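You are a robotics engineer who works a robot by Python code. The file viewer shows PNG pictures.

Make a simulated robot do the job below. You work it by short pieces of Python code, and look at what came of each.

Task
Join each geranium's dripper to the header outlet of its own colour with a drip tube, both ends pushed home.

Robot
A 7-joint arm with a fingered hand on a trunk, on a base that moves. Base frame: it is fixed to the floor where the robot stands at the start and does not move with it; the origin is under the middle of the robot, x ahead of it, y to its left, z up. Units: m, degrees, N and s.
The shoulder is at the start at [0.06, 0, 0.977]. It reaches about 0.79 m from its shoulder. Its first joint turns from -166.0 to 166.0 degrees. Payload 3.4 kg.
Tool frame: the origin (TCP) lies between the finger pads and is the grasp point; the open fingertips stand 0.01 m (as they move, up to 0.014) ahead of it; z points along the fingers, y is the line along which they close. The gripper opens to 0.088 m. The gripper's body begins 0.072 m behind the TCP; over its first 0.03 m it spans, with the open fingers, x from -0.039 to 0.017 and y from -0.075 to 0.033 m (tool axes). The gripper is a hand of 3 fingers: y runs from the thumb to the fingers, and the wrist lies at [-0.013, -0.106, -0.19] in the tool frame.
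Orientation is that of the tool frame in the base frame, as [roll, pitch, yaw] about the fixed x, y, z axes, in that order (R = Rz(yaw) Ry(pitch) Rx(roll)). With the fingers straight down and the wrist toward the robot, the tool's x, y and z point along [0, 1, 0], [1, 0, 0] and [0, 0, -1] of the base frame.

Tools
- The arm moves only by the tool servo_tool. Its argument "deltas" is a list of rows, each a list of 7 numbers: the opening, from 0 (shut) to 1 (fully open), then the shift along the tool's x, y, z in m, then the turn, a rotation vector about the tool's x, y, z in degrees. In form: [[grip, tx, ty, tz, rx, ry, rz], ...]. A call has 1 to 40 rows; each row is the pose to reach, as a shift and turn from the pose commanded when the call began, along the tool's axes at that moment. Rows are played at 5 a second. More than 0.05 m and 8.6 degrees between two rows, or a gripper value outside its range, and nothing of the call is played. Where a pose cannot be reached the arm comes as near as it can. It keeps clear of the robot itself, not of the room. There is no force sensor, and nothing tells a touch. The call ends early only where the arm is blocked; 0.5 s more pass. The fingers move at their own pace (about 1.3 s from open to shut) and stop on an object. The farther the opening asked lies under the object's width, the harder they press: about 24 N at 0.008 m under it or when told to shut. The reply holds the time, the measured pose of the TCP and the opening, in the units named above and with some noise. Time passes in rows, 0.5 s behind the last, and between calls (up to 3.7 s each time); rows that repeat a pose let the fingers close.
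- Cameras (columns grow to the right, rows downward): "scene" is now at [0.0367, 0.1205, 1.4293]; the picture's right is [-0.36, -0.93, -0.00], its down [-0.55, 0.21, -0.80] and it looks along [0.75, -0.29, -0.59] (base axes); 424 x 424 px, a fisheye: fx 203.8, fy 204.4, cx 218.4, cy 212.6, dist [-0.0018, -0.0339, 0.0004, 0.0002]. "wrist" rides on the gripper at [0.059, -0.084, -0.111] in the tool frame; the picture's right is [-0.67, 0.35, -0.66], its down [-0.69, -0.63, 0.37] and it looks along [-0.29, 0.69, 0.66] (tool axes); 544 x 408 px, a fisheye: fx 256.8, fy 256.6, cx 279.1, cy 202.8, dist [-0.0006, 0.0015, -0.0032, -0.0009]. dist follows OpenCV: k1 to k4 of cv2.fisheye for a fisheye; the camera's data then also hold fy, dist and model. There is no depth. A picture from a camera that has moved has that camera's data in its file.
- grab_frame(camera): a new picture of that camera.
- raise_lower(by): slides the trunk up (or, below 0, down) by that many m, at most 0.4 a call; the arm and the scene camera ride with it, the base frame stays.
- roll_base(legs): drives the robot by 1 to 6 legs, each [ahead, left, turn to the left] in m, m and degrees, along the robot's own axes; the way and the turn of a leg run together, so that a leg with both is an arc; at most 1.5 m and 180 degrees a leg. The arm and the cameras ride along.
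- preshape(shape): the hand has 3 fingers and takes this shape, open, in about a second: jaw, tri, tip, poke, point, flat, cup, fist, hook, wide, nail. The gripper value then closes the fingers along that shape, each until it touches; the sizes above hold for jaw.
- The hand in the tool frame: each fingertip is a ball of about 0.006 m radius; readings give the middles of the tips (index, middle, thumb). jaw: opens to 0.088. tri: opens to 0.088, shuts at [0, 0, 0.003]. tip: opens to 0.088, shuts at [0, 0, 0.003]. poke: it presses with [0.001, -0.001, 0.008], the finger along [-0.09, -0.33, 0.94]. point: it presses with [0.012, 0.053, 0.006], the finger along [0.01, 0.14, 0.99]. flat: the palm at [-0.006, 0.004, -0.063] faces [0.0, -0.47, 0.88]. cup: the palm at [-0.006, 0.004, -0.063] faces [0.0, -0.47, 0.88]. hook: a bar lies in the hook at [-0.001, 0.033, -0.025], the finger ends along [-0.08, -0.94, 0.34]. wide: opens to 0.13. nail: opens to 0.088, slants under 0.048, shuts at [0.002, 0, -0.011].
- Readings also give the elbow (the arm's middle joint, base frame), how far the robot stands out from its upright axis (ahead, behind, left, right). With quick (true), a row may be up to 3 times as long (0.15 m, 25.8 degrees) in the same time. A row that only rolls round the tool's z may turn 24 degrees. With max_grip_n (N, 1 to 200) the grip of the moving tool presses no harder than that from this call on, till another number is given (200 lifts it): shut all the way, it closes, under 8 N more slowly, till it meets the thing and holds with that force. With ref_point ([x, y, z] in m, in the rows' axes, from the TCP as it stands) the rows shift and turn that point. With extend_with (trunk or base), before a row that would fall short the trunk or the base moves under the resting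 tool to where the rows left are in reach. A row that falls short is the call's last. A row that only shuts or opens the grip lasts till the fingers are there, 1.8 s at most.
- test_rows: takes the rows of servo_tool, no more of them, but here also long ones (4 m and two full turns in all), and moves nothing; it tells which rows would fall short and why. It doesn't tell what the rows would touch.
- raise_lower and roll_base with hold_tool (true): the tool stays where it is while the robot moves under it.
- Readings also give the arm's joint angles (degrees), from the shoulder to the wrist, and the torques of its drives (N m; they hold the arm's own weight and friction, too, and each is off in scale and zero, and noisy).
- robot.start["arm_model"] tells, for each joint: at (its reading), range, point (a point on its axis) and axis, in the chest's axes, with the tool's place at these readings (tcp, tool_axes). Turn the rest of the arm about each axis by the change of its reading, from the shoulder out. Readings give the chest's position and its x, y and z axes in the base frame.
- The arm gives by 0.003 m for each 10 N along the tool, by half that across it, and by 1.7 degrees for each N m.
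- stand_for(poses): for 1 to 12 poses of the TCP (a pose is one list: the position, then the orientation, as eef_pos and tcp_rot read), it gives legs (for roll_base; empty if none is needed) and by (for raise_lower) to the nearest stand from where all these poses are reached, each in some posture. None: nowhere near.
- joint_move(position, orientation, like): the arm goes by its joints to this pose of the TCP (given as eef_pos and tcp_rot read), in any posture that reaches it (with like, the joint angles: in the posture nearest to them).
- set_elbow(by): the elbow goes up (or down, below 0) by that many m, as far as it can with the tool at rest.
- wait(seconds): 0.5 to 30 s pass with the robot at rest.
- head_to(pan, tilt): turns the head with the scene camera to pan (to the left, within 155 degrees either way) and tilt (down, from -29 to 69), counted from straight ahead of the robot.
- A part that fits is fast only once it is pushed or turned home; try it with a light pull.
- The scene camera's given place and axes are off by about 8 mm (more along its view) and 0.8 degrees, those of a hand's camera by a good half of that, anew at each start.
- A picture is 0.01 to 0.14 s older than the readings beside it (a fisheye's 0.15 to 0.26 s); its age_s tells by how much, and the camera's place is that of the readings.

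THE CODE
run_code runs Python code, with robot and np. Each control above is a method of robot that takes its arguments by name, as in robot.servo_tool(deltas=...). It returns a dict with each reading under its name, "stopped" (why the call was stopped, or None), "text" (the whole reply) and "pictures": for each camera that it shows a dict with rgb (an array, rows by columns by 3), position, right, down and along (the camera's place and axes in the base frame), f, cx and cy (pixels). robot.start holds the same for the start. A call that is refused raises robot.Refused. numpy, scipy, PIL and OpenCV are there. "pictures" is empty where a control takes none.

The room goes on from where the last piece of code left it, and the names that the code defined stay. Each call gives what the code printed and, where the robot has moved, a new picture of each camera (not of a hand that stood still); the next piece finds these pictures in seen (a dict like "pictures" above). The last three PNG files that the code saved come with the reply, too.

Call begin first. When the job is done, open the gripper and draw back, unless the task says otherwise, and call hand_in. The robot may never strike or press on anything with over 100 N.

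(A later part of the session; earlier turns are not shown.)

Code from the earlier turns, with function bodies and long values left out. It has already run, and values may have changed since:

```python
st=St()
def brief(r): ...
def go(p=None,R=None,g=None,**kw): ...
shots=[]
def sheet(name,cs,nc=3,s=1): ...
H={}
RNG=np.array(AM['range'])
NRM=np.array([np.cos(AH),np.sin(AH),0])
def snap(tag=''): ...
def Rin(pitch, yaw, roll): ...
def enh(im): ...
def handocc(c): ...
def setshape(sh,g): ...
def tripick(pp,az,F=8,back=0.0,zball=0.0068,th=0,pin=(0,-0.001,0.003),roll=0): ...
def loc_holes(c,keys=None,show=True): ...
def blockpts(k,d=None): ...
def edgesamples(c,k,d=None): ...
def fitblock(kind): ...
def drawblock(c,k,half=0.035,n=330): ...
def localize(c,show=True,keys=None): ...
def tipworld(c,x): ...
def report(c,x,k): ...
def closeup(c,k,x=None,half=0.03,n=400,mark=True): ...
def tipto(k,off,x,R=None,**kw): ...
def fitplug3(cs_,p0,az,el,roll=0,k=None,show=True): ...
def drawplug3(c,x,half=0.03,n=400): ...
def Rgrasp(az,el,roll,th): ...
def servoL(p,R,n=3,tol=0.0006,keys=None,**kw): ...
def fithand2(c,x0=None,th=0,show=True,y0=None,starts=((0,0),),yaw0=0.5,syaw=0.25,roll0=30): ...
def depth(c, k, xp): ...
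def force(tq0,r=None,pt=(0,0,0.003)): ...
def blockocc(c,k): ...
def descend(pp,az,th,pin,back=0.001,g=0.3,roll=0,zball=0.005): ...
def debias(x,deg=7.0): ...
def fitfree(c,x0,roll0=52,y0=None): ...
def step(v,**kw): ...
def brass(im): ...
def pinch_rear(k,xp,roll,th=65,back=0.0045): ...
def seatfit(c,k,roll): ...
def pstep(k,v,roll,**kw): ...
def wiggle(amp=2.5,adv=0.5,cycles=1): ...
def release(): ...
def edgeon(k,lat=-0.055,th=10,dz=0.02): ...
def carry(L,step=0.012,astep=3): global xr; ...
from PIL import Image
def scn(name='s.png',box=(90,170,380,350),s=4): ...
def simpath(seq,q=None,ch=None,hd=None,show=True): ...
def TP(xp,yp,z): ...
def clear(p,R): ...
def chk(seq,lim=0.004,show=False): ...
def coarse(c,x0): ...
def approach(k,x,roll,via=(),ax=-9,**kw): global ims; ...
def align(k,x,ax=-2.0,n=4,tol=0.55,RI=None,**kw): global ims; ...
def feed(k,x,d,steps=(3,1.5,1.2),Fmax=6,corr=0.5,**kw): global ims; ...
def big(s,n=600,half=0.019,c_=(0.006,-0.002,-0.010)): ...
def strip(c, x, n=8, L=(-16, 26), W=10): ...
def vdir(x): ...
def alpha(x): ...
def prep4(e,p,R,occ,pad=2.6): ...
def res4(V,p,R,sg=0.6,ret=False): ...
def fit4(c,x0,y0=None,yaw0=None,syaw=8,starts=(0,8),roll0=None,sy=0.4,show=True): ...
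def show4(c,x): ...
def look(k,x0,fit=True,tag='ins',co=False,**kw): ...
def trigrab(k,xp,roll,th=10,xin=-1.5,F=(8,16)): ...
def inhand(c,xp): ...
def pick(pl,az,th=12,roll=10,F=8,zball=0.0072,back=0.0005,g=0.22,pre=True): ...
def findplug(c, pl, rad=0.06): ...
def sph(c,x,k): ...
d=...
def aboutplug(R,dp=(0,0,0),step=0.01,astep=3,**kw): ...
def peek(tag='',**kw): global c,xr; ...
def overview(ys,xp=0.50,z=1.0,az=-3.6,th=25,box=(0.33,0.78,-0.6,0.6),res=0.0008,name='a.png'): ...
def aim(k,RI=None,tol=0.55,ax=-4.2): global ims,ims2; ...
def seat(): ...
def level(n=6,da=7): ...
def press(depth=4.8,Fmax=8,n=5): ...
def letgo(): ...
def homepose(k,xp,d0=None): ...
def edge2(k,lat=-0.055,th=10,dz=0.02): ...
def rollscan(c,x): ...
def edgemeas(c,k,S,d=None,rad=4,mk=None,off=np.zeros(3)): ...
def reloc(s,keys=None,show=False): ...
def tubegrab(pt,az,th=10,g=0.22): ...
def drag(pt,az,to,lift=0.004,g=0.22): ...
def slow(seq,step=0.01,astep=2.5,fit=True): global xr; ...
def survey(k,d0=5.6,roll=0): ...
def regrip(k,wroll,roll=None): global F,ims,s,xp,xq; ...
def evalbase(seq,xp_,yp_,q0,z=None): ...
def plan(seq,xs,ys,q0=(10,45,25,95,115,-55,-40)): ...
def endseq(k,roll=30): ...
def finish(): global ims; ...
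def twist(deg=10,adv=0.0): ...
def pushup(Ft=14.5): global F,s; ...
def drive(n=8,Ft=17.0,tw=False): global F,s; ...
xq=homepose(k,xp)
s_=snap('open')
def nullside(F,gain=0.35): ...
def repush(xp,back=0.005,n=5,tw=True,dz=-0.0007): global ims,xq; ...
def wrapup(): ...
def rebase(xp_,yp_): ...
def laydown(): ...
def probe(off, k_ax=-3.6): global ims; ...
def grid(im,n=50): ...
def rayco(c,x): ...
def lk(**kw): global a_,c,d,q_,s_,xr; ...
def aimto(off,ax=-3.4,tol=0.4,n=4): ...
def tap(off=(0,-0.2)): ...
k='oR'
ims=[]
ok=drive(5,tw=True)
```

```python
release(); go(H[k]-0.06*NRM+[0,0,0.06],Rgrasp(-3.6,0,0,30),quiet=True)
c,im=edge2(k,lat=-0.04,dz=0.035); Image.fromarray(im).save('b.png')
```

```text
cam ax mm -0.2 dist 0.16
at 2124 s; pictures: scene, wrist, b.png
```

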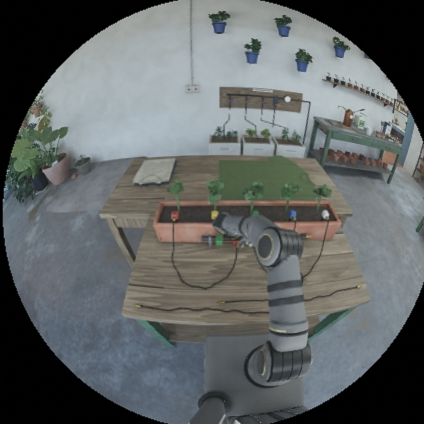

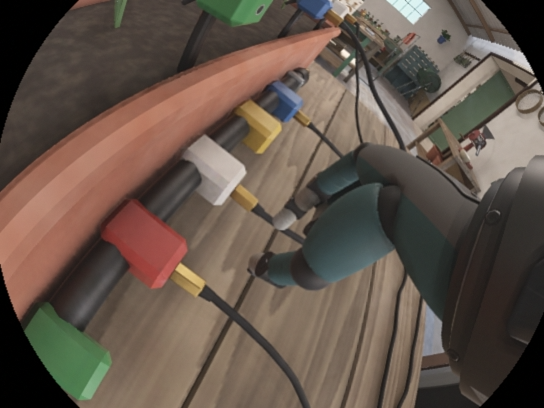

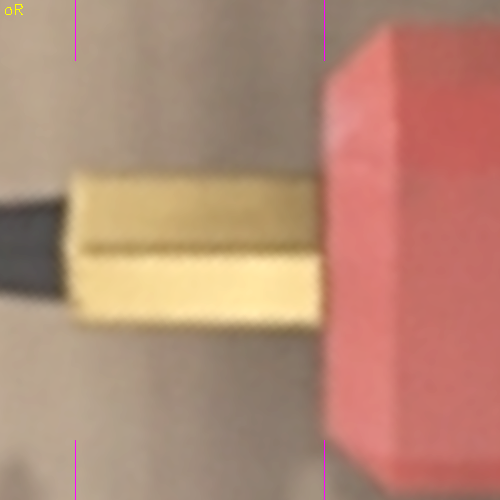

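```python
seq=[(TP(0.64,0.07,0.93),Rgrasp(-3.6,0,0,15)),(TP(0.56,0.06,0.95),Rgrasp(-3.6,0,0,15))]; chk(seq,0.0,True)
for p,R in seq: go(p,R,quiet=True)
print(RNG.tolist())
sq=[(np.array([0.466,0.104,0.857]),Rgrasp(87,0,0,12)),(np.array([0.468,0.144,0.795]),Rgrasp(87,0,10,12)),(TP(0.50,0.20,0.825),Rgrasp(50,0,10,12)),(TP(0.58,0.19,0.83),Rgrasp(10,0,10,12))]+endseq('oG')
plan(sq,[0.09,0.11],[-0.08,-0.02,0.04,0.10],q0=(0,40,20,130,40,-40,0))
scn(box=(110,190,380,340))
```

```text
clearance 50.7 cam/dY
[[-164.0, 164.0], [-84.0, 118.0], [-147.0, 147.0], [2.0, 147.0], [-164.0, 164.0], [-115.0, 115.0], [-172.0, 172.0]]
0.09 -0.08 (0, 26, np.float64(578.1)) j4 [139, 124, 108, 75, 9, 11, 2] j6 [-33, -26, -41, -64, -91, -93, -109]
0.09 -0.02 (8, 26, np.float64(13.4)) j4 [146, 131, 118, 88, 29, 55, 80] j6 [-32, -26, -32, -55, -82, -77, -39]
0.09 0.04 (3, 24, np.float64(30.0)) j4 [147, 137, 127, 98, 36, 70, 90] j6 [-31, -26, -25, -47, -78, -67, -30]
0.09 0.1 (2, 19, np.float64(36.8)) j4 [147, 139, 133, 106, 51, 81, 98] j6 [-29, -25, -21, -38, -69, -59, -19]
0.11 -0.08 (12, 30, np.float64(27.9)) j4 [142, 127, 111, 80, 19, 40, 72] j6 [-36, -30, -43, -64, -89, -87, -50]
0.11 -0.02 (4, 29, np.float64(25.9)) j4 [147, 135, 122, 93, 25, 63, 86] j6 [-35, -29, -35, -56, -85, -76, -43]
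0.11 0.04 (0, 28, np.float64(78.5)) j4 [147, 141, 131, 103, 50, 77, 96] j6 [-33, -29, -29, -48, -74, -68, -36]
0.11 0.1 (0, 25, np.float64(86.6)) j4 [147, 143, 137, 111, 62, 87, 103] j6 [-31, -28, -25, -39, -66, -59, -31]
at 2125 s; pictures: scene, wrist, s.png
```

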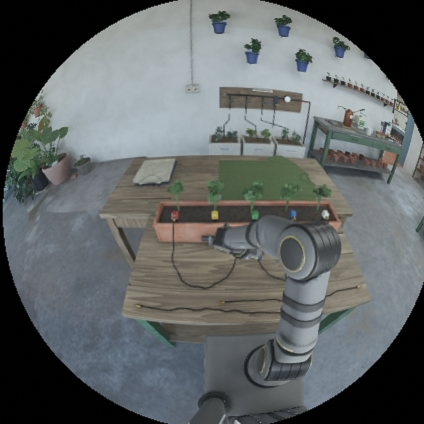

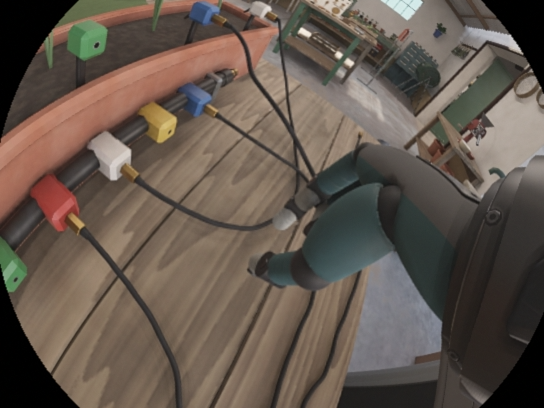

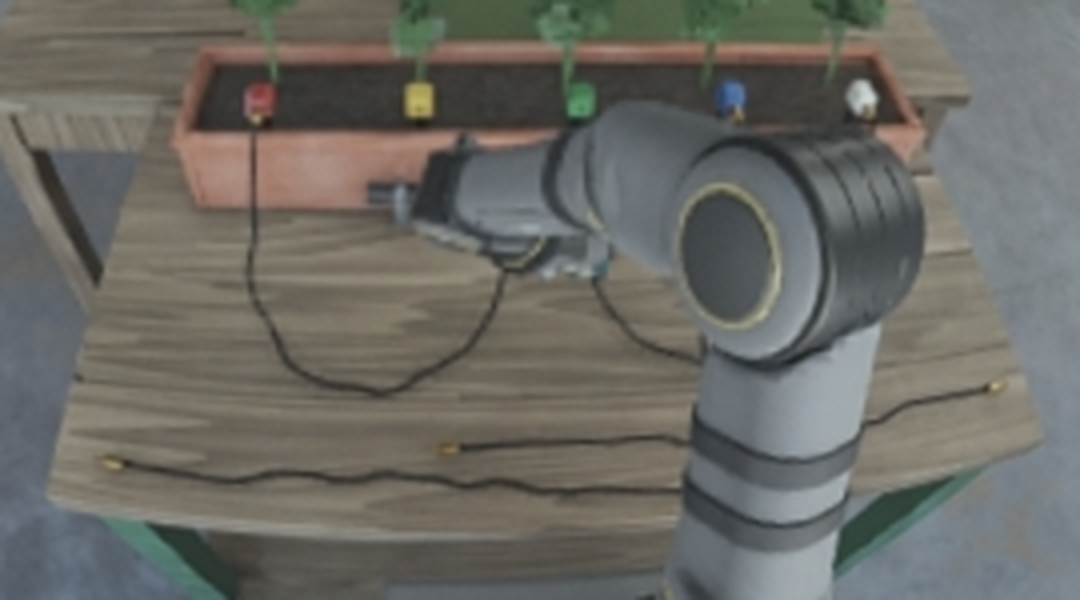

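```python
setshape('nail',0.25); st.dp=np.zeros(3); st.dR=np.eye(3)
sq=[(TP(0.53,0.13,0.88),Rgrasp(45,0,0,12)),(np.array([0.485,0.11,0.835]),Rgrasp(82,0,10,12)),(np.array([0.468,0.144,0.82]),Rgrasp(87,0,10,12)),(np.array([0.468,0.144,0.795]),Rgrasp(87,0,10,12)),(TP(0.50,0.20,0.825),Rgrasp(50,0,10,12)),(TP(0.58,0.19,0.83),Rgrasp(10,0,10,12))]+endseq('oG')
o=simpath(sq)
if min(a[0] for a in o[:4])>2:
    for p,R in sq[:2]: go(p,R,0.22,quiet=True)
    brief(st.last); cA=snap('look'); pl,az=findplug(cA,[0.468,0.144],0.04); print(pl,az)
```

```text
[0.537 0.096 0.88 ] margin 13.6 err mm 0.0 [  5.  29.  31. 133.  77. -42. -20.]
[0.485 0.11  0.835] margin 7.0 err mm 0.0 [ 20.  33.  32. 140.  31. -21. -19.]
[0.468 0.144 0.82 ] margin 6.8 err mm 0.0 [ 15.  38.  33. 140.  30. -26. -20.]
[0.468 0.144 0.795] margin 9.2 err mm 0.0 [ 15.  45.  31. 138.  27. -30. -20.]
[0.512 0.168 0.825] margin 10.1 err mm 0.0 [ -1.  41.  32. 128.  76. -39. -18.]
[0.591 0.153 0.83 ] margin 23.9 err mm 0.0 [ -4.  53.  33. 100. 107. -58. -18.]
[0.708 0.137 0.843] margin 34.4 err mm 0.1 [-11.  79.  33.  40. 119. -81. -47.]
[0.676 0.139 0.885] margin 37.8 err mm 0.1 [-13.  61.  27.  72. 111. -76. -20.]
[0.714 0.137 0.85 ] margin 45.6 err mm 0.1 [-18.  61.  13.  92.  72. -50.  64.]
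t 2132.1 pos [0.4832 0.1072 0.8373] rpy [-169.6, -11.9, 80.1] w 0.0209 err mm [-1.8 -2.8  2.3] deg [0.1 0.2 0.3] q [21.6, 33.3, 32.5, 139.9, 30.8, -20.6, -20.7] stop None
[([0.454, 0.142], 86, 540)]
[0.4545 0.1423 0.8067] 86.10648755364774
at 2133 s; pictures: scene, wrist
```

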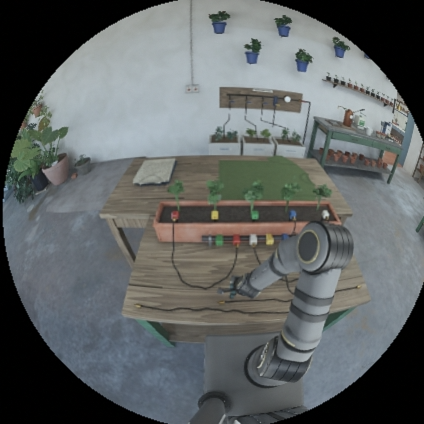

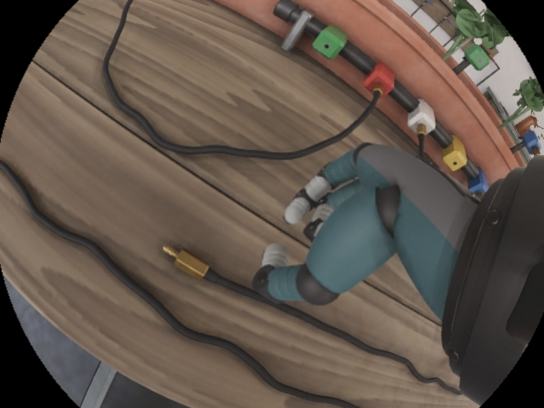

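```python
o=simpath([(np.r_[pl[:2],0.82],Rgrasp(az,0,10,12)),(np.r_[pl[:2],0.795],Rgrasp(az,0,10,12))]); assert min(a[0] for a in o)>2
xr,azp=pick(pl,az,th=12,back=0.002,zball=0.0066,g=0.22,pre=False); st.roll0=rollscan(shots[-1],xr); xr[5]=st.roll0; xr=fit4(shots[-1],xr,yaw0=0,syaw=4)
Image.fromarray(show4(shots[-1],xr)).save('b.png')
```

```text
[0.454 0.142 0.82 ] margin 4.0 err mm 0.0 [ 17.  38.  35. 143.  30. -29. -19.]
[0.454 0.142 0.795] margin 6.4 err mm 0.0 [ 17.  45.  33. 141.  27. -33. -19.]
plug [454.5 143.1 806.7  86.8]
  servo err [-0.1 -0.3  0.5] [ 0.05  0.03 -0.12] read [0.8 0.8 0.7]
down w 0.0209 tool [[2.2, 15.0, -11.7], [-7.2, -2.9, -39.6], [1.6, -16.2, -11.7]] wz [7.2, 35.1, 12.4]
   lag [ 1.7 -0.2  2.9] F [-0.9  0.4 -2.9]
grip w 0.0084 tool [[3.2, 8.2, -11.0], [-7.1, -2.6, -49.4], [1.5, -11.9, -11.7]] wz [6.0, 42.7, 9.8]
lift w 0.0081 tool [[3.7, 9.4, -9.7], [-6.9, -2.0, -45.9], [1.5, -11.9, -11.7]] wz [8.1, 42.7, 13.3]
lift w 0.0077 tool [[3.7, 9.4, -9.7], [-6.9, -2.0, -45.9], [1.5, -11.9, -11.7]] wz [27.9, 62.6, 33.1]
  903 lift c [ 3.3 -1.2 -7.1] pitch,yaw,roll [ 7.8 -1.3 39.7] alpha 16.3 cost 73.1
rollscan [76.  80.9 82.6 78.7 72.  76.9]
  903 lift c [ 3.3 -1.2 -7. ] pitch,yaw,roll [ 7.8 -1.3 39.8] alpha 16.3 cost 72.9
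at 2142 s; pictures: scene, wrist, a.png, b.png
```

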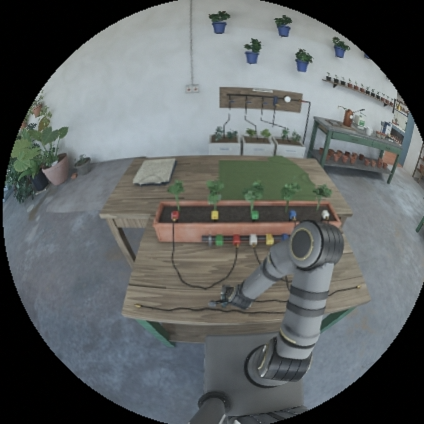

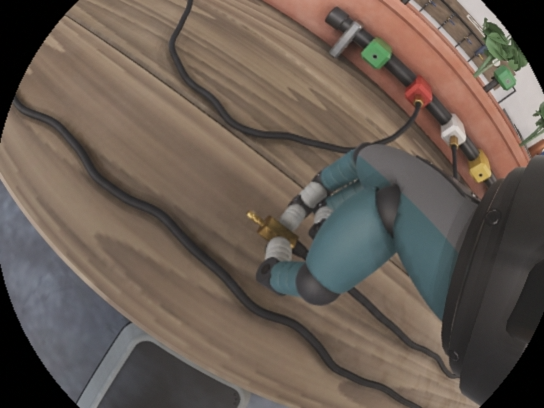

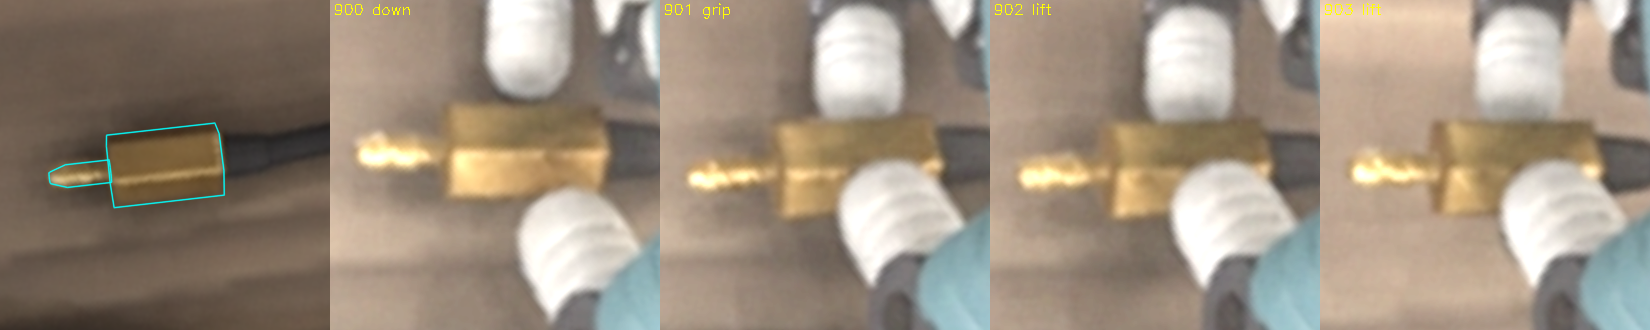

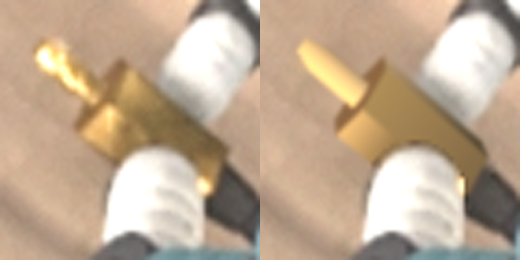

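```python
ims=[]; k='oG'; st.yaw0=0; st.tq0=None; xr[5]=58; st.roll0=58
sq=[(TP(0.455,0.245,0.822),Rgrasp(78,0,10,11)),(TP(0.50,0.275,0.828),Rgrasp(45,0,10,11)),(TP(0.565,0.245,0.835),Rgrasp(12,0,10,10)),(TP(0.625,0.20,0.838),Rgrasp(-3.6,0,10,9)),(TP(0.671,0.183,0.841),Rgrasp(-3.6,0,10,8))]
o=simpath(sq); assert min(a[0] for a in o)>2
slow(sq)
sheet('a.png',ims,5); Image.fromarray(show4(shots[-1],xr)).save('b.png')
print([(c_['tips'][[0,2],1]*1e3).round(1).tolist() for c_ in shots[-7:]]); scn(box=(110,190,380,340))
```

```text
[0.469 0.216 0.822] margin 8.3 err mm 0.1 [ -3.  41.  34. 133.  58. -34. -24.]
[0.516 0.243 0.828] margin 17.1 err mm 0.0 [-12.  48.  35. 114.  91. -49. -23.]
[0.579 0.209 0.835] margin 36.2 err mm 0.0 [-11.  56.  34.  93. 111. -63. -20.]
[0.636 0.16  0.838] margin 44.9 err mm 0.0 [ -8.  63.  33.  76. 118. -70. -25.]
[0.681 0.141 0.841] margin 41.4 err mm 0.0 [ -8.  70.  32.  60. 118. -74. -36.]
  904 carry c [ 4.2 -2.6 -7.6] pitch,yaw,roll [ 7.3 -3.  51.1] alpha 17.6 cost 69.7
    w 0.0073 az,el [84.  4.]
  905 carry c [ 3.9 -2.3 -8.2] pitch,yaw,roll [ 6.5 -6.1 49.6] alpha 20.4 cost 69.7
    w 0.0074 az,el [54.  5.]
  906 carry c [ 4.1 -2.  -7.2] pitch,yaw,roll [ 5.8 -7.9 49.5] alpha 21.7 cost 93.5
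    w 0.0073 az,el [23.  5.]
  907 carry c [ 4.  -1.8 -6.4] pitch,yaw,roll [ 3.5 -7.2 41.4] alpha 23.0 cost 80.1
    w 0.0073 az,el [6. 7.]
  908 carry c [ 3.9 -1.7 -6.4] pitch,yaw,roll [ 4.5 -6.  44.2] alpha 21.6 cost 77.7
    w 0.0073 az,el [5. 5.]
[[9.4, -11.9], [9.4, -11.9], [8.0, -12.8], [8.3, -12.8], [8.7, -12.7], [8.7, -12.4], [8.7, -12.4]]
at 2161 s; pictures: scene, wrist, a.png, b.png, s.png
```

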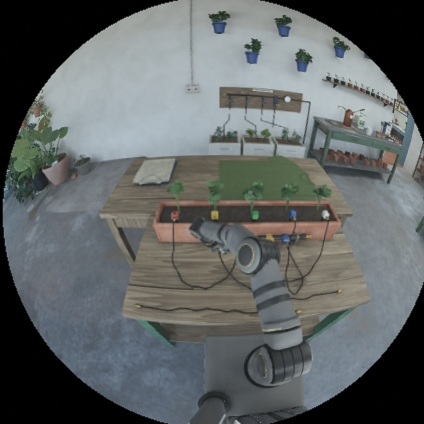

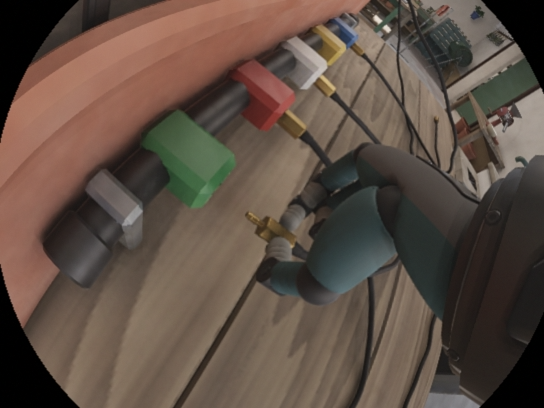

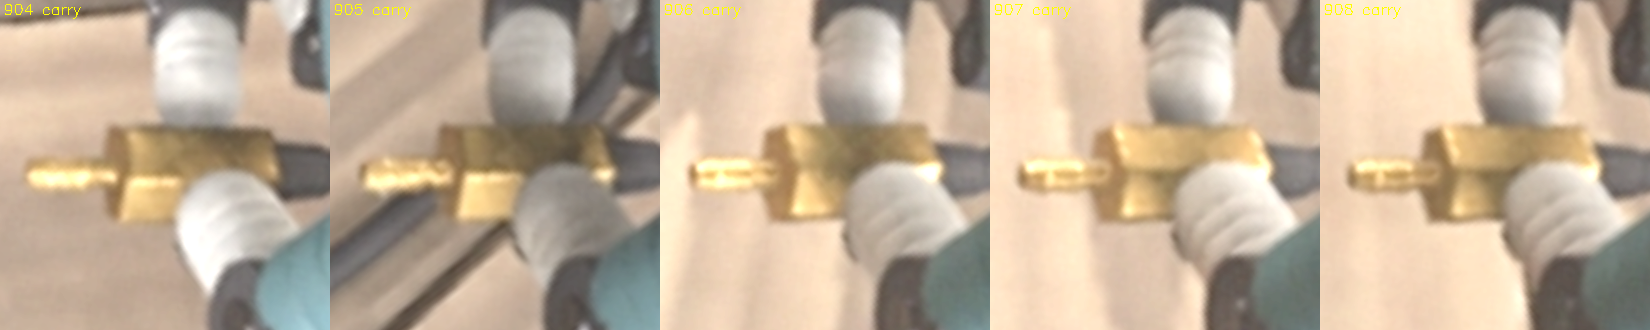

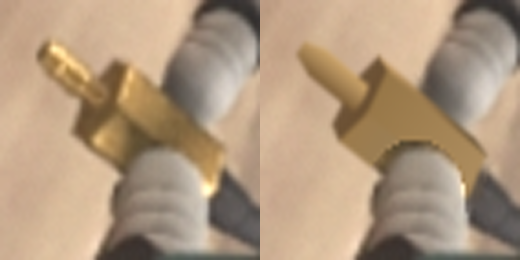

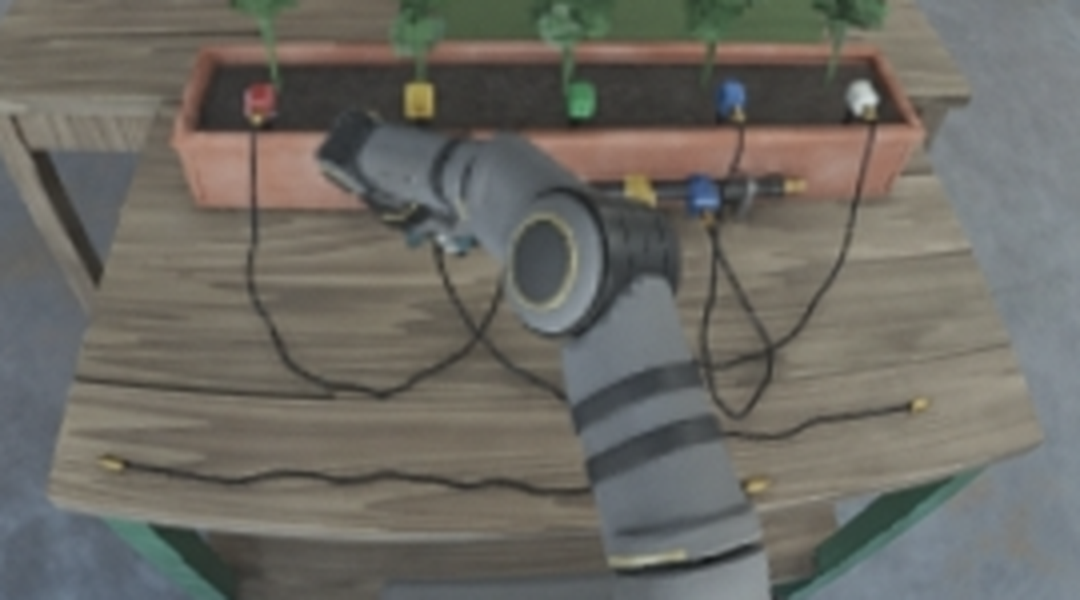

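```python
c=shots[-1]; out=[]
for r0 in (52,58,64):
    x=xr.copy(); x[5]=r0; x=fit4(c,x,y0=-2.2,sy=0.12,yaw0=-3,syaw=6,roll0=r0,starts=(0,)); out.append(show4(c,x)); print(x.round(1))
sheet('a.png',out,3)
```

```text
908 carry c [ 4.  -2.2 -6.7] pitch,yaw,roll [ 4.3 -6.  60.8] alpha 21.7 cost 72.2
[ 4.  -2.2 -6.7  4.3 -6.  60.8]
  908 carry c [ 4.  -2.2 -6.7] pitch,yaw,roll [ 4.3 -6.  61. ] alpha 21.7 cost 72.0
[ 4.  -2.2 -6.7  4.3 -6.  61. ]
  908 carry c [ 4.  -2.2 -6.7] pitch,yaw,roll [ 4.3 -6.  61.2] alpha 21.7 cost 72.0
[ 4.  -2.2 -6.7  4.3 -6.  61.2]
at 2161 s; pictures: a.png
```

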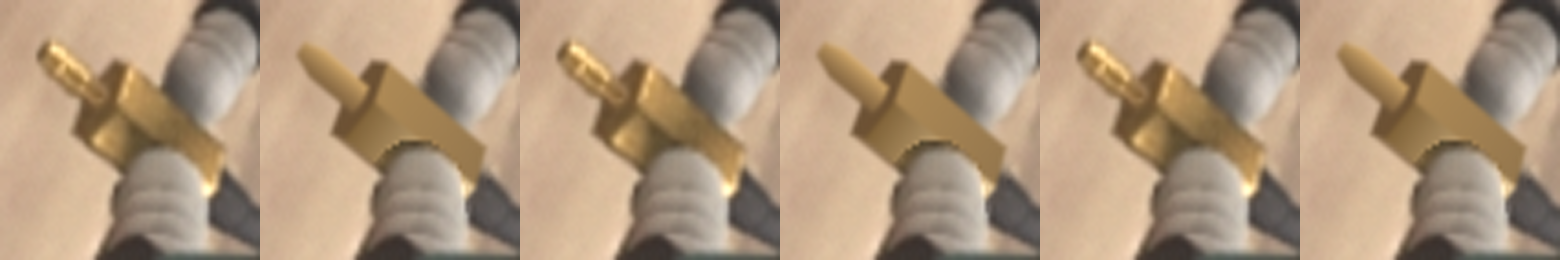

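```python
xr=x; st.roll0=61; st.y0=-2.2; st.yaw0=-4
RI=Rgrasp(-6.5,0,10,6); print(clear(H[k]+0.006*NRM-RI@(xr[:3]/1e3+0.021*Rin(*xr[3:])[:,0]),RI))
ims=[];ims2=[]; aboutplug(RI,step=0.006,astep=1.5); st.tq0=st.last['joint torques']
lk(co=True); step(np.array([-9,0,0])-s_); lk()
off=np.array([-0.1,-0.2]); ok=aimto(off,ax=-4.0,n=5); print(ok)
if ok: ok=tap(off); print(ok)
sheet('a.png',ims,5); sheet('b.png',ims2[-3:],3)
```

```text
(np.float64(0.010165172222420426), 'index/header')
  909 ins c [ 4.  -2.2 -6.8] pitch,yaw,roll [ 3.5 -6.7 61. ] alpha 22.8 cost 73.6
   ball [-22.2   2.7   1.2] app,ray,perp [-22.7  -2.4   1.8] az,el [3. 3.] hand [-44.5   0.9  -7.4] w 0.0073 F [ 0.4 -0.3  0.4]
  910 ins c [ 4.1 -2.2 -6.8] pitch,yaw,roll [ 4.1 -6.6 61. ] alpha 22.2 cost 76.3
   ball [-10.   -0.1  -0.6] app,ray,perp [-9.9  0.6  0.2] az,el [3. 3.] hand [-32.3  -1.9  -9.1] w 0.0073 F [ 0.5 -0.3  0.9]
  911 ins c [ 4.  -2.2 -6.7] pitch,yaw,roll [ 3.4 -6.6 60.7] alpha 22.8 cost 77.4
   ball [-4.5  1.2  0.5] app,ray,perp [-4.7 -1.   0.9] az,el [3. 4.] hand [-26.7  -0.5  -8. ] w 0.0073 F [ 0.6 -0.4  0.9]
  912 ins c [ 4.  -2.2 -6.8] pitch,yaw,roll [ 3.7 -6.1 60.4] alpha 22.3 cost 77.4
   ball [-4.5 -0.5  0.5] app,ray,perp [-4.5 -0.2 -0.7] az,el [3. 3.] hand [-26.7  -2.2  -8. ] w 0.0073 F [ 0.5 -0.3  0.5]
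  913 ins c [ 4.  -2.2 -6.7] pitch,yaw,roll [ 3.4 -6.2 61.1] alpha 22.5 cost 75.6
   ball [-4.2 -0.5  0.1] app,ray,perp [-4.1  0.2 -0.5] az,el [3. 4.] hand [-26.4  -2.2  -8.5] w 0.0073 F [ 0.5 -0.3  0.8]
  914 ins c [ 4.  -2.2 -6.7] pitch,yaw,roll [ 3.5 -6.2 60.7] alpha 22.5 cost 75.4
   ball [-4.2 -0.6 -0.1] app,ray,perp [-4.2  0.4 -0.5] az,el [3. 3.] hand [-26.5  -2.3  -8.7] w 0.0073 F [ 0.6 -0.4  0.4]
  915 ins c [ 4.  -2.2 -6.7] pitch,yaw,roll [ 4.3 -5.5 60.9] alpha 21.4 cost 74.4
   ball [-4.1  0.1 -1. ] app,ray,perp [-3.9  0.8  0.5] az,el [2. 3.] hand [-26.3  -1.5  -9.2] w 0.0073 F [ 0.5 -0.3  0.9]
False
at 2169 s; pictures: scene, wrist, a.png, b.png
```

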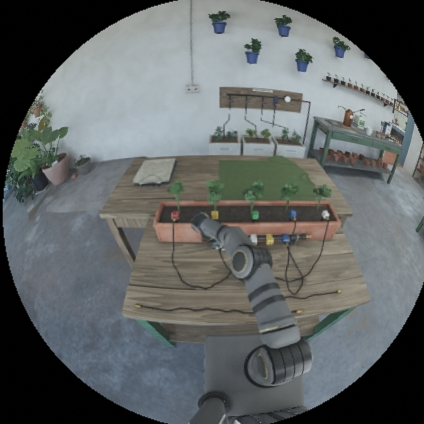

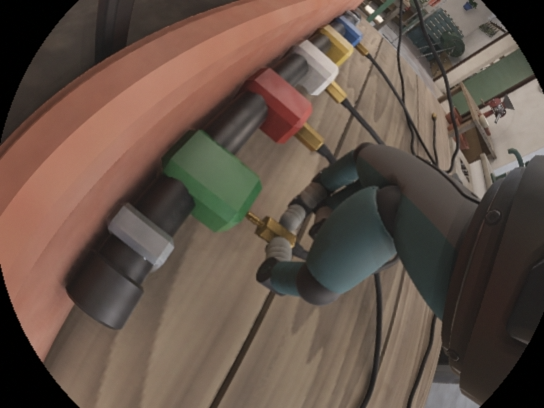

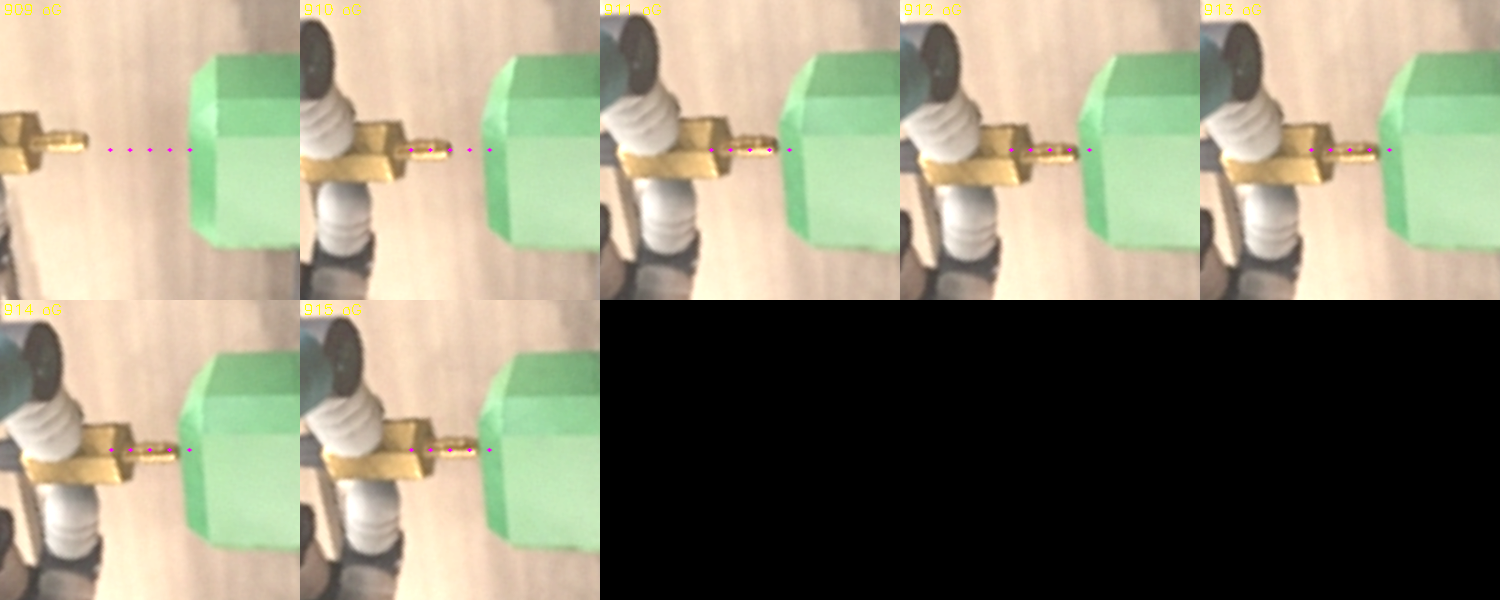

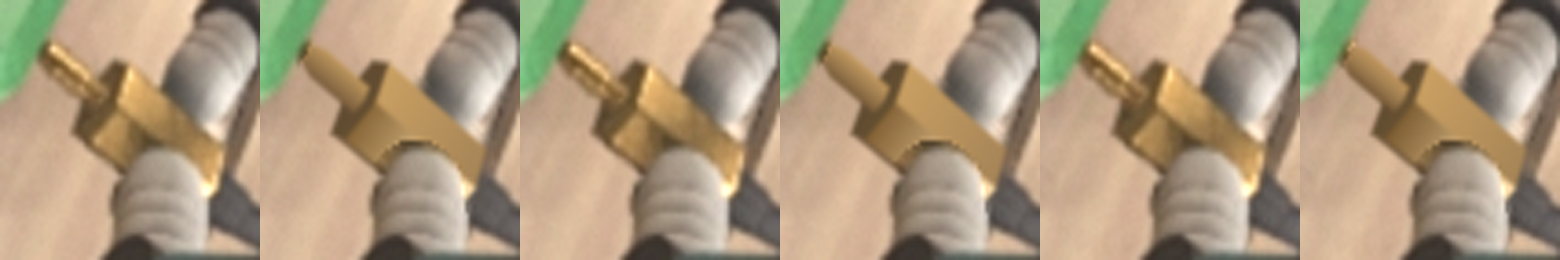

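```python
ims=[];ims2=[]; ok=tap(off); print(ok)
if ok or (q_[0]>-1.0 and abs(q_[2])<0.7):
    st.Fg=8; ok=press(depth=5.0,Fmax=4,n=2); print(ok,d)
sheet('a.png',ims,5); sheet('b.png',ims2[-3:],3)
```

```text
916 ins c [ 4.  -2.2 -6.8] pitch,yaw,roll [ 4.5 -5.5 60.9] alpha 21.3 cost 73.4
   ball [-2.  -0.3 -0.8] app,ray,perp [-1.9  0.9  0.1] az,el [2. 2.] hand [-24.3  -1.8  -9. ] w 0.0073 F [ 0.1 -0.1 -0.1]
  917 ins c [ 3.9 -2.2 -7. ] pitch,yaw,roll [ 5.3 -3.9 63.2] alpha 19.7 cost 83.3
   ball [-1.1 -0.3 -0.8] app,ray,perp [-0.9  0.8  0.1] az,el [1. 1.] hand [-23.3  -1.3  -8.8] w 0.0073 F [ 0.5  0.4 -0.2]
  918 ins c [ 3.7 -2.2 -7. ] pitch,yaw,roll [ 6.  -5.5 62.6] alpha 20.3 cost 81.8
   ball [-0.6 -0.3 -0.8] app,ray,perp [-0.4  0.9  0.1] az,el [3. 1.] hand [-22.5  -1.9  -8.8] w 0.0073 F [1.5 0.2 0.1]
False
  919 ins c [ 3.2 -2.2 -7.2] pitch,yaw,roll [ 4.7 -4.4 63.7] alpha 20.8 cost 86.0
   ball [-0.3 -0.6 -1.2] app,ray,perp [-0.1  1.3  0.1] az,el [1. 2.] hand [-21.8  -1.7  -9.7] w 0.0072 F [ 2.1  0.8 -0.1]
  920 ins c [ 2.7 -2.2 -7. ] pitch,yaw,roll [ 5.5 -4.2 60.8] alpha 20.2 cost 79.1
   ball [ 0.4 -0.6 -1.4] app,ray,perp [0.7 1.5 0.1] az,el [1. 1.] hand [-20.6  -1.8  -9.3] w 0.0064 F [ 3.7  0.7 -0.2]
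False [ 2.3782 -0.5632 -1.3467]
at 2173 s; pictures: scene, wrist, a.png, b.png
```

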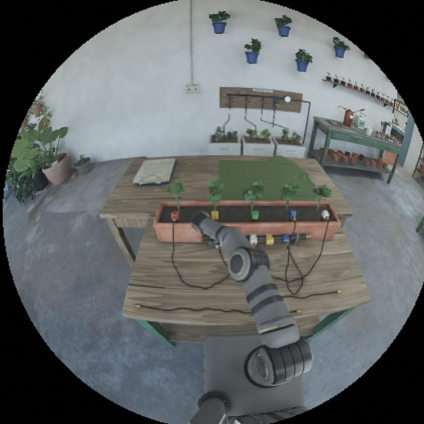

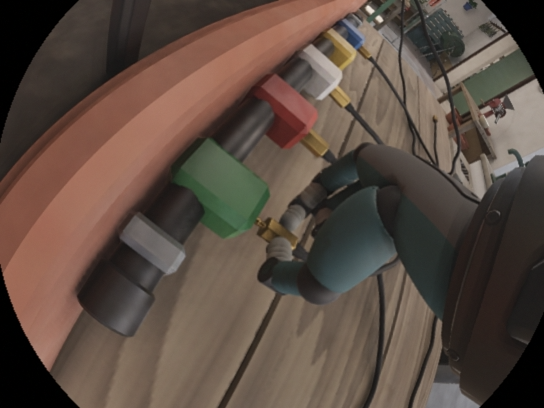

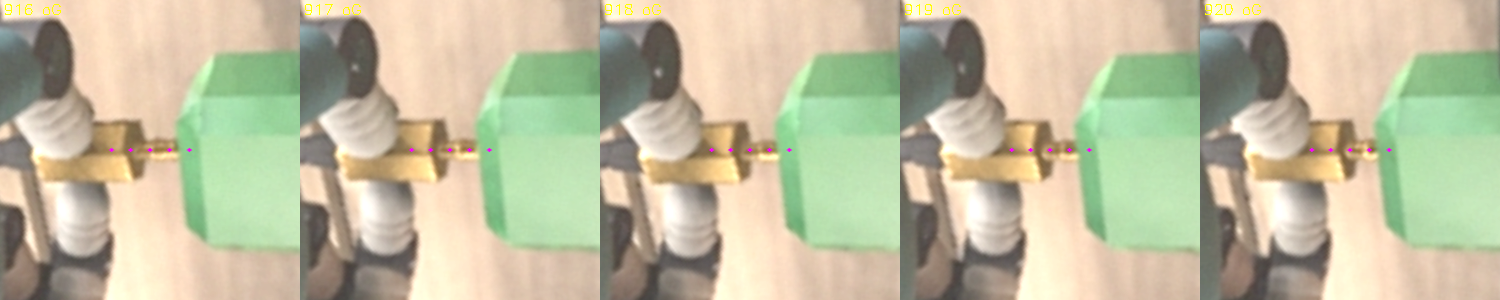

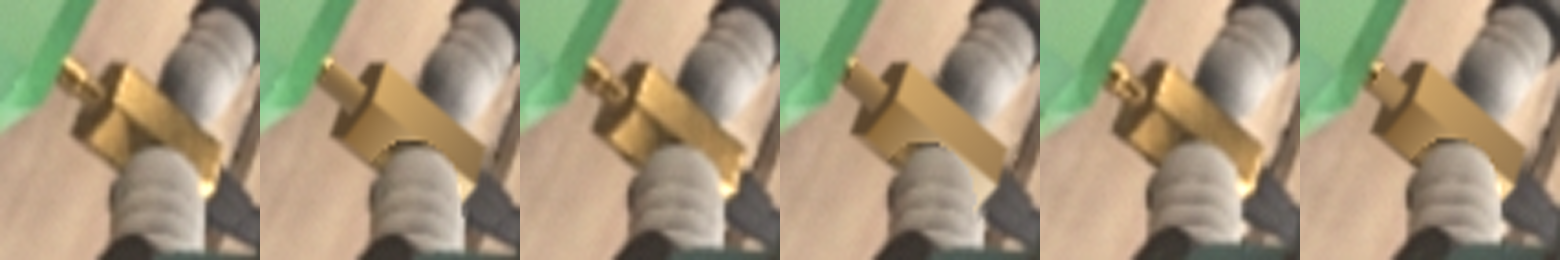

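```python
ims=[];ims2=[]
ok=press(depth=4.7,Fmax=9,n=7); print(ok,d)
if ok and q_[0]>2.7:
    st.y0=None; letgo(); regrip(k,11.0)
sheet('a.png',ims,5)
```

```text
921 ins c [ 2.6 -2.2 -7. ] pitch,yaw,roll [ 5.8 -5.1 57.2] alpha 20.6 cost 75.0
   ball [ 1.1 -0.1 -0.9] app,ray,perp [1.3 0.9 0.3] az,el [2. 1.] hand [-19.7  -1.6  -8.7] w 0.006 F [4.3 0.5 0.4]
  922 ins c [ 1.4 -2.2 -7.5] pitch,yaw,roll [ 5.4 -0.2 59.1] alpha 18.3 cost 74.3
   ball [ 1.4  0.3 -0.1] app,ray,perp [ 1.4 -0.1  0.3] az,el [-3.  1.] hand [-18.3   0.5  -8.2] w 0.006 F [ 1.9 -0.7 -1.1]
  923 ins c [ 0.7 -2.2 -7.4] pitch,yaw,roll [ 6.   0.4 57.9] alpha 17.7 cost 70.2
   ball [ 1.6  0.2 -0.4] app,ray,perp [1.7 0.2 0.4] az,el [-3. -0.] hand [-17.3   0.4  -8. ] w 0.006 F [ 5.7 -0.6 -0.7]
  924 ins c [ 0.7 -2.2 -7.5] pitch,yaw,roll [ 6.2 -0.5 56.3] alpha 18.1 cost 65.2
   ball [ 2.8  0.1 -0.1] app,ray,perp [2.8 0.  0.2] az,el [-2. -0.] hand [-16.2   0.1  -7.9] w 0.006 F [ 4.9 -1.2 -0.7]
True [ 4.7712  0.0349 -0.1111]
plug [708.9 136.5 848.6  -3.9  -1.4   9.8]
  tip-hole [ 4.1 -0.9 -2.3] rel az -0.3
centre [-16.9  -0.8  -1.8]
clearance 34.3 index/header
  servo err [ 0.4 -0.1  0.4] [0.01 0.05 0.06]
  servo err [ 1.3  0.8 -0.6] [-0.04 -0.04  0.01]
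  servo err [0.  0.4 0.5] [-0.02  0.13  0.02]
grip w 0.0114 tool [[1.0, 9.1, 3.0], [-7.0, -2.5, -48.8], [0.1, -11.5, 2.4]] wz [43.0, 61.8, 56.1]
grip w 0.0079 tool [[1.4, 8.0, 2.5], [-7.0, -2.5, -48.8], [-0.1, -8.7, 1.9]] wz [44.0, 61.6, 54.1]
F [ 0.8 -0.  -0.2]
933 [2, 0, 0] depth,yaw [ 4.2 -3.6] moved [ 0.3  0.2 -0.2] F [ 3.7  0.7 -0.6] [[1.4, 8.0, 2.5], [-0.1, -8.7, 1.9]]
934 [2, 0, 0] depth,yaw [ 4.4 -3.5] moved [ 0.7 -0.   0.2] F [5.9 0.1 0.5] [[1.7, 9.8, 3.1], [-0.1, -8.7, 1.9]]
935 [2, 0, 0] depth,yaw [ 4.  -3.7] moved [ 1.1  0.1 -0.2] F [ 9.9  0.9 -0.6] [[1.7, 9.8, 3.1], [-0.1, -8.7, 1.9]]
936 [2, 0, 0] depth,yaw [ 4.  -4.1] moved [ 1.8  0.2 -0.5] F [13.9  1.3 -1.1] [[1.7, 9.8, 3.1], [-0.1, -8.7, 1.9]]
at 2204 s; pictures: scene, wrist, a.png
```

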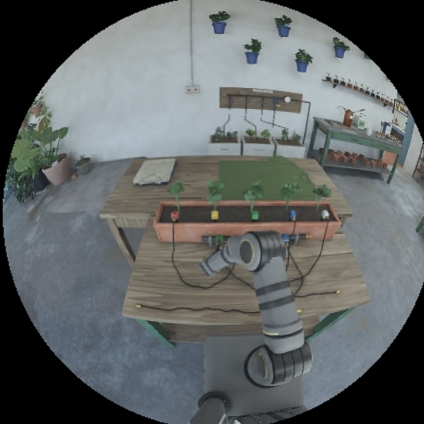

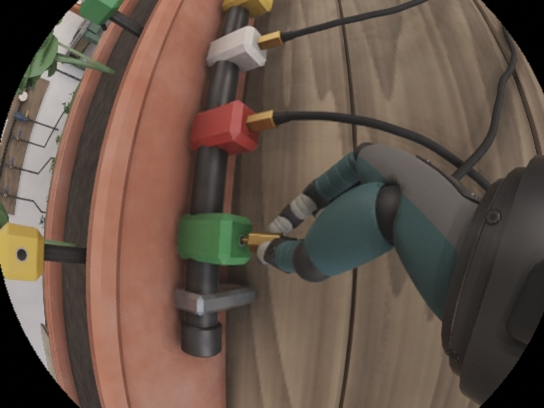

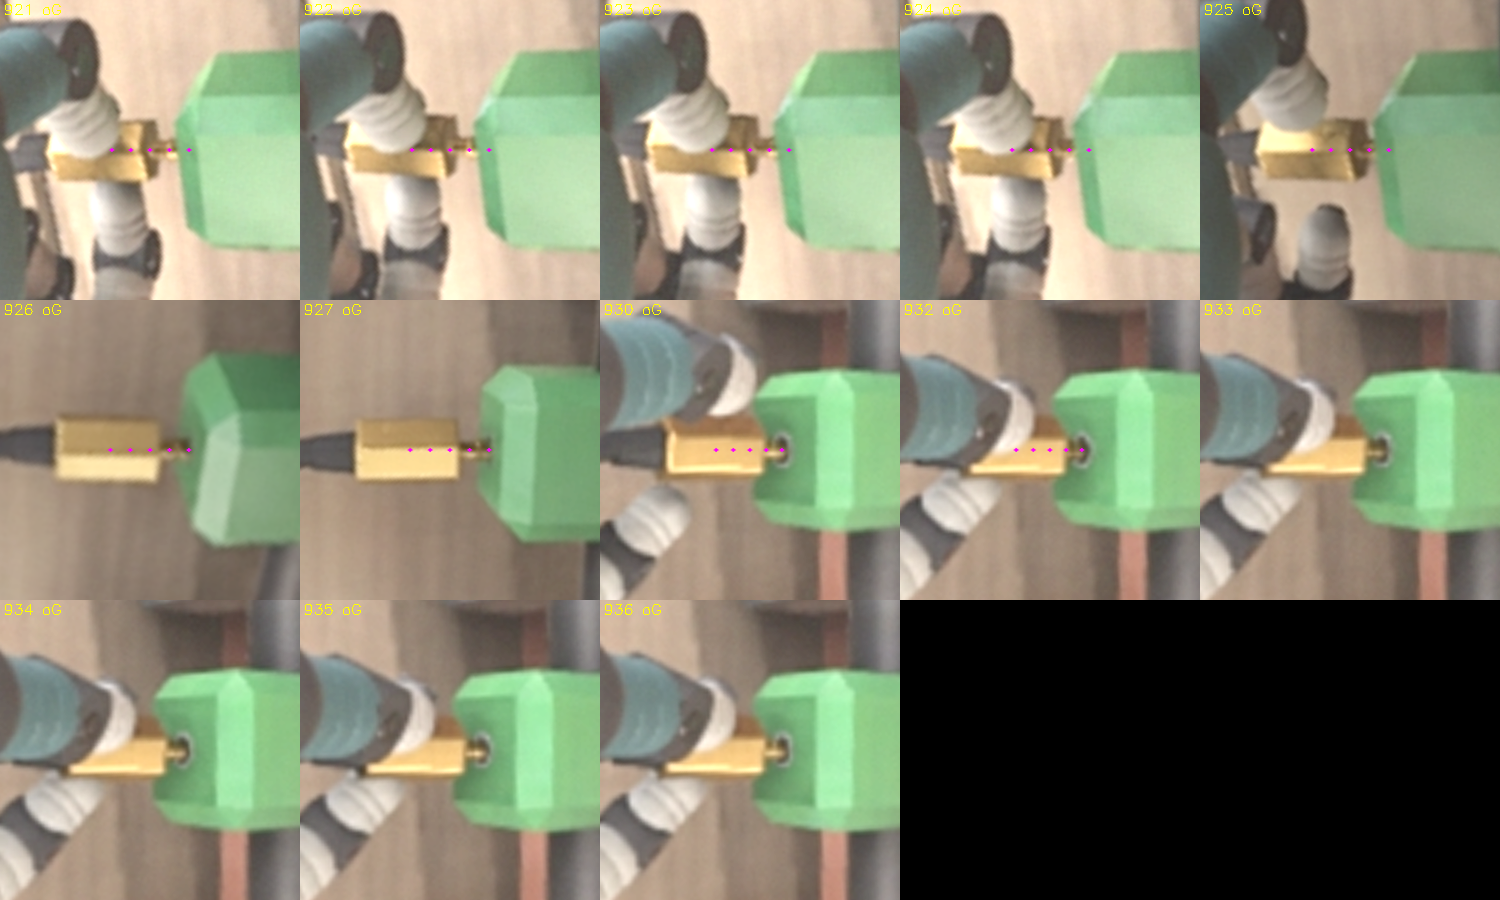

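```python
ims=[]; st.s0=4.0; step([0,-0.9,1.0]); F,s=pstep(k,[0,0,0],xq[5]); ok=drive(5,tw=True); print(ok); sheet('a.png',ims,3)
```

```text
937 [0, 0, 0] depth,yaw [ 4.5 -3.6] moved [ 1.8 -0.1 -0.1] F [13.3  0.5 -0.1] [[1.7, 9.8, 3.1], [-1.1, -9.8, 1.9]]
938 [0, 0, 0] depth,yaw [ 5.2 -1.3] moved [ 2.8 -1.1  0.6] F [15.   0.4 -1. ] [[1.7, 9.8, 3.1], [-1.1, -9.8, 1.9]]
939 [0, 0, 0] depth,yaw [ 5.3 -1.5] moved [ 4.3 -1.4  1.1] F [14.7  2.9 -2.5] [[1.8, 7.3, 3.3], [-3.6, -7.8, 0.4]]
940 [0, 0, 0] depth,yaw [ 5.9 -1. ] moved [ 5.2 -1.7  1.8] F [15.5  2.8 -1.4] [[1.8, 7.3, 3.3], [-3.6, -7.8, 0.4]]
941 [0, 0, 0] depth,yaw [ 6.6 -1.4] moved [ 6.  -1.2  2.2] F [13.2  4.5 -1.1] [[1.1, 8.2, 0.7], [-5.5, -8.9, 1.5]]
942 [0, 0, 0] depth,yaw [ 6.8 -1.8] moved [ 6.7 -1.3  1.9] F [15.4  3.3 -1.7] [[1.1, 8.2, 0.7], [-5.5, -8.9, 1.5]]
False
at 2223 s; pictures: scene, wrist, a.png
```

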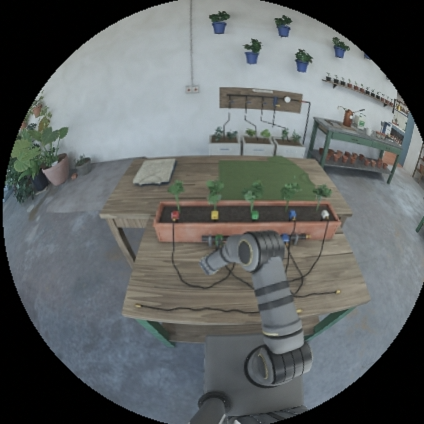

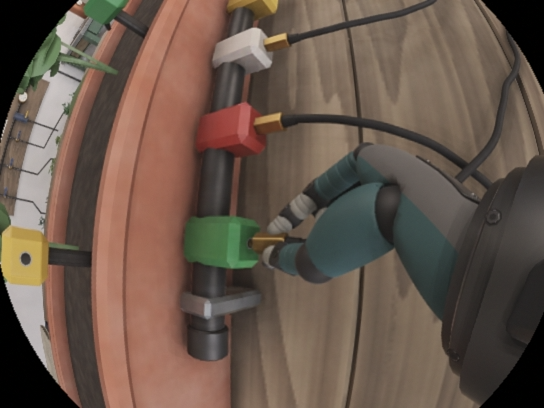

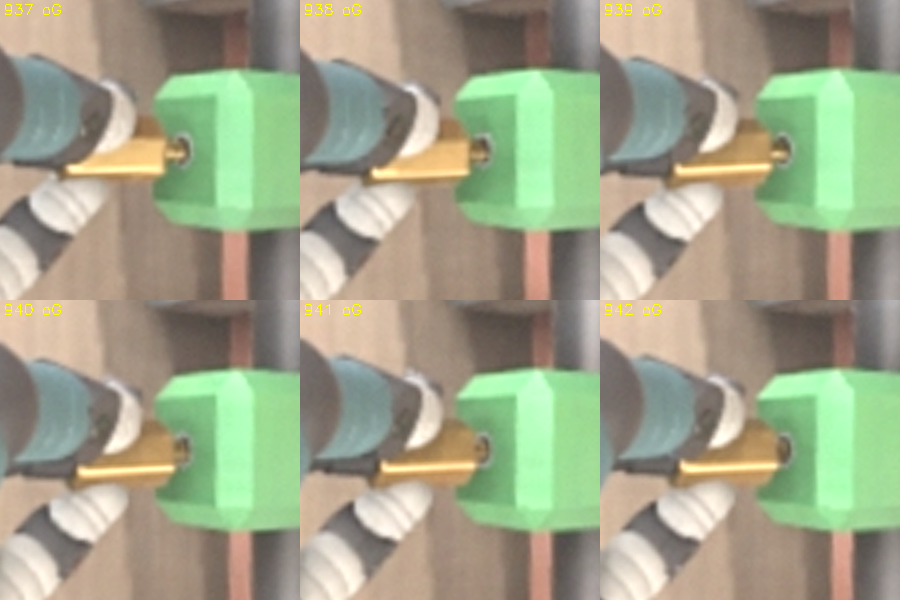

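```python
release()
xp,sv=survey(k,7,-8); sheet('a.png',[closeup(s,k,n=400) for s in sv]+[drawplug3(s,xp) if False else closeup(s,k,n=400,mark=False) for s in sv],4)
```

```text
plug [711.2 136.8 848.1  -4.4   2.4   0.8]
  tip-hole [ 6.3 -0.7 -1.4] rel az -0.8
at 2230 s; pictures: scene, wrist, a.png
```

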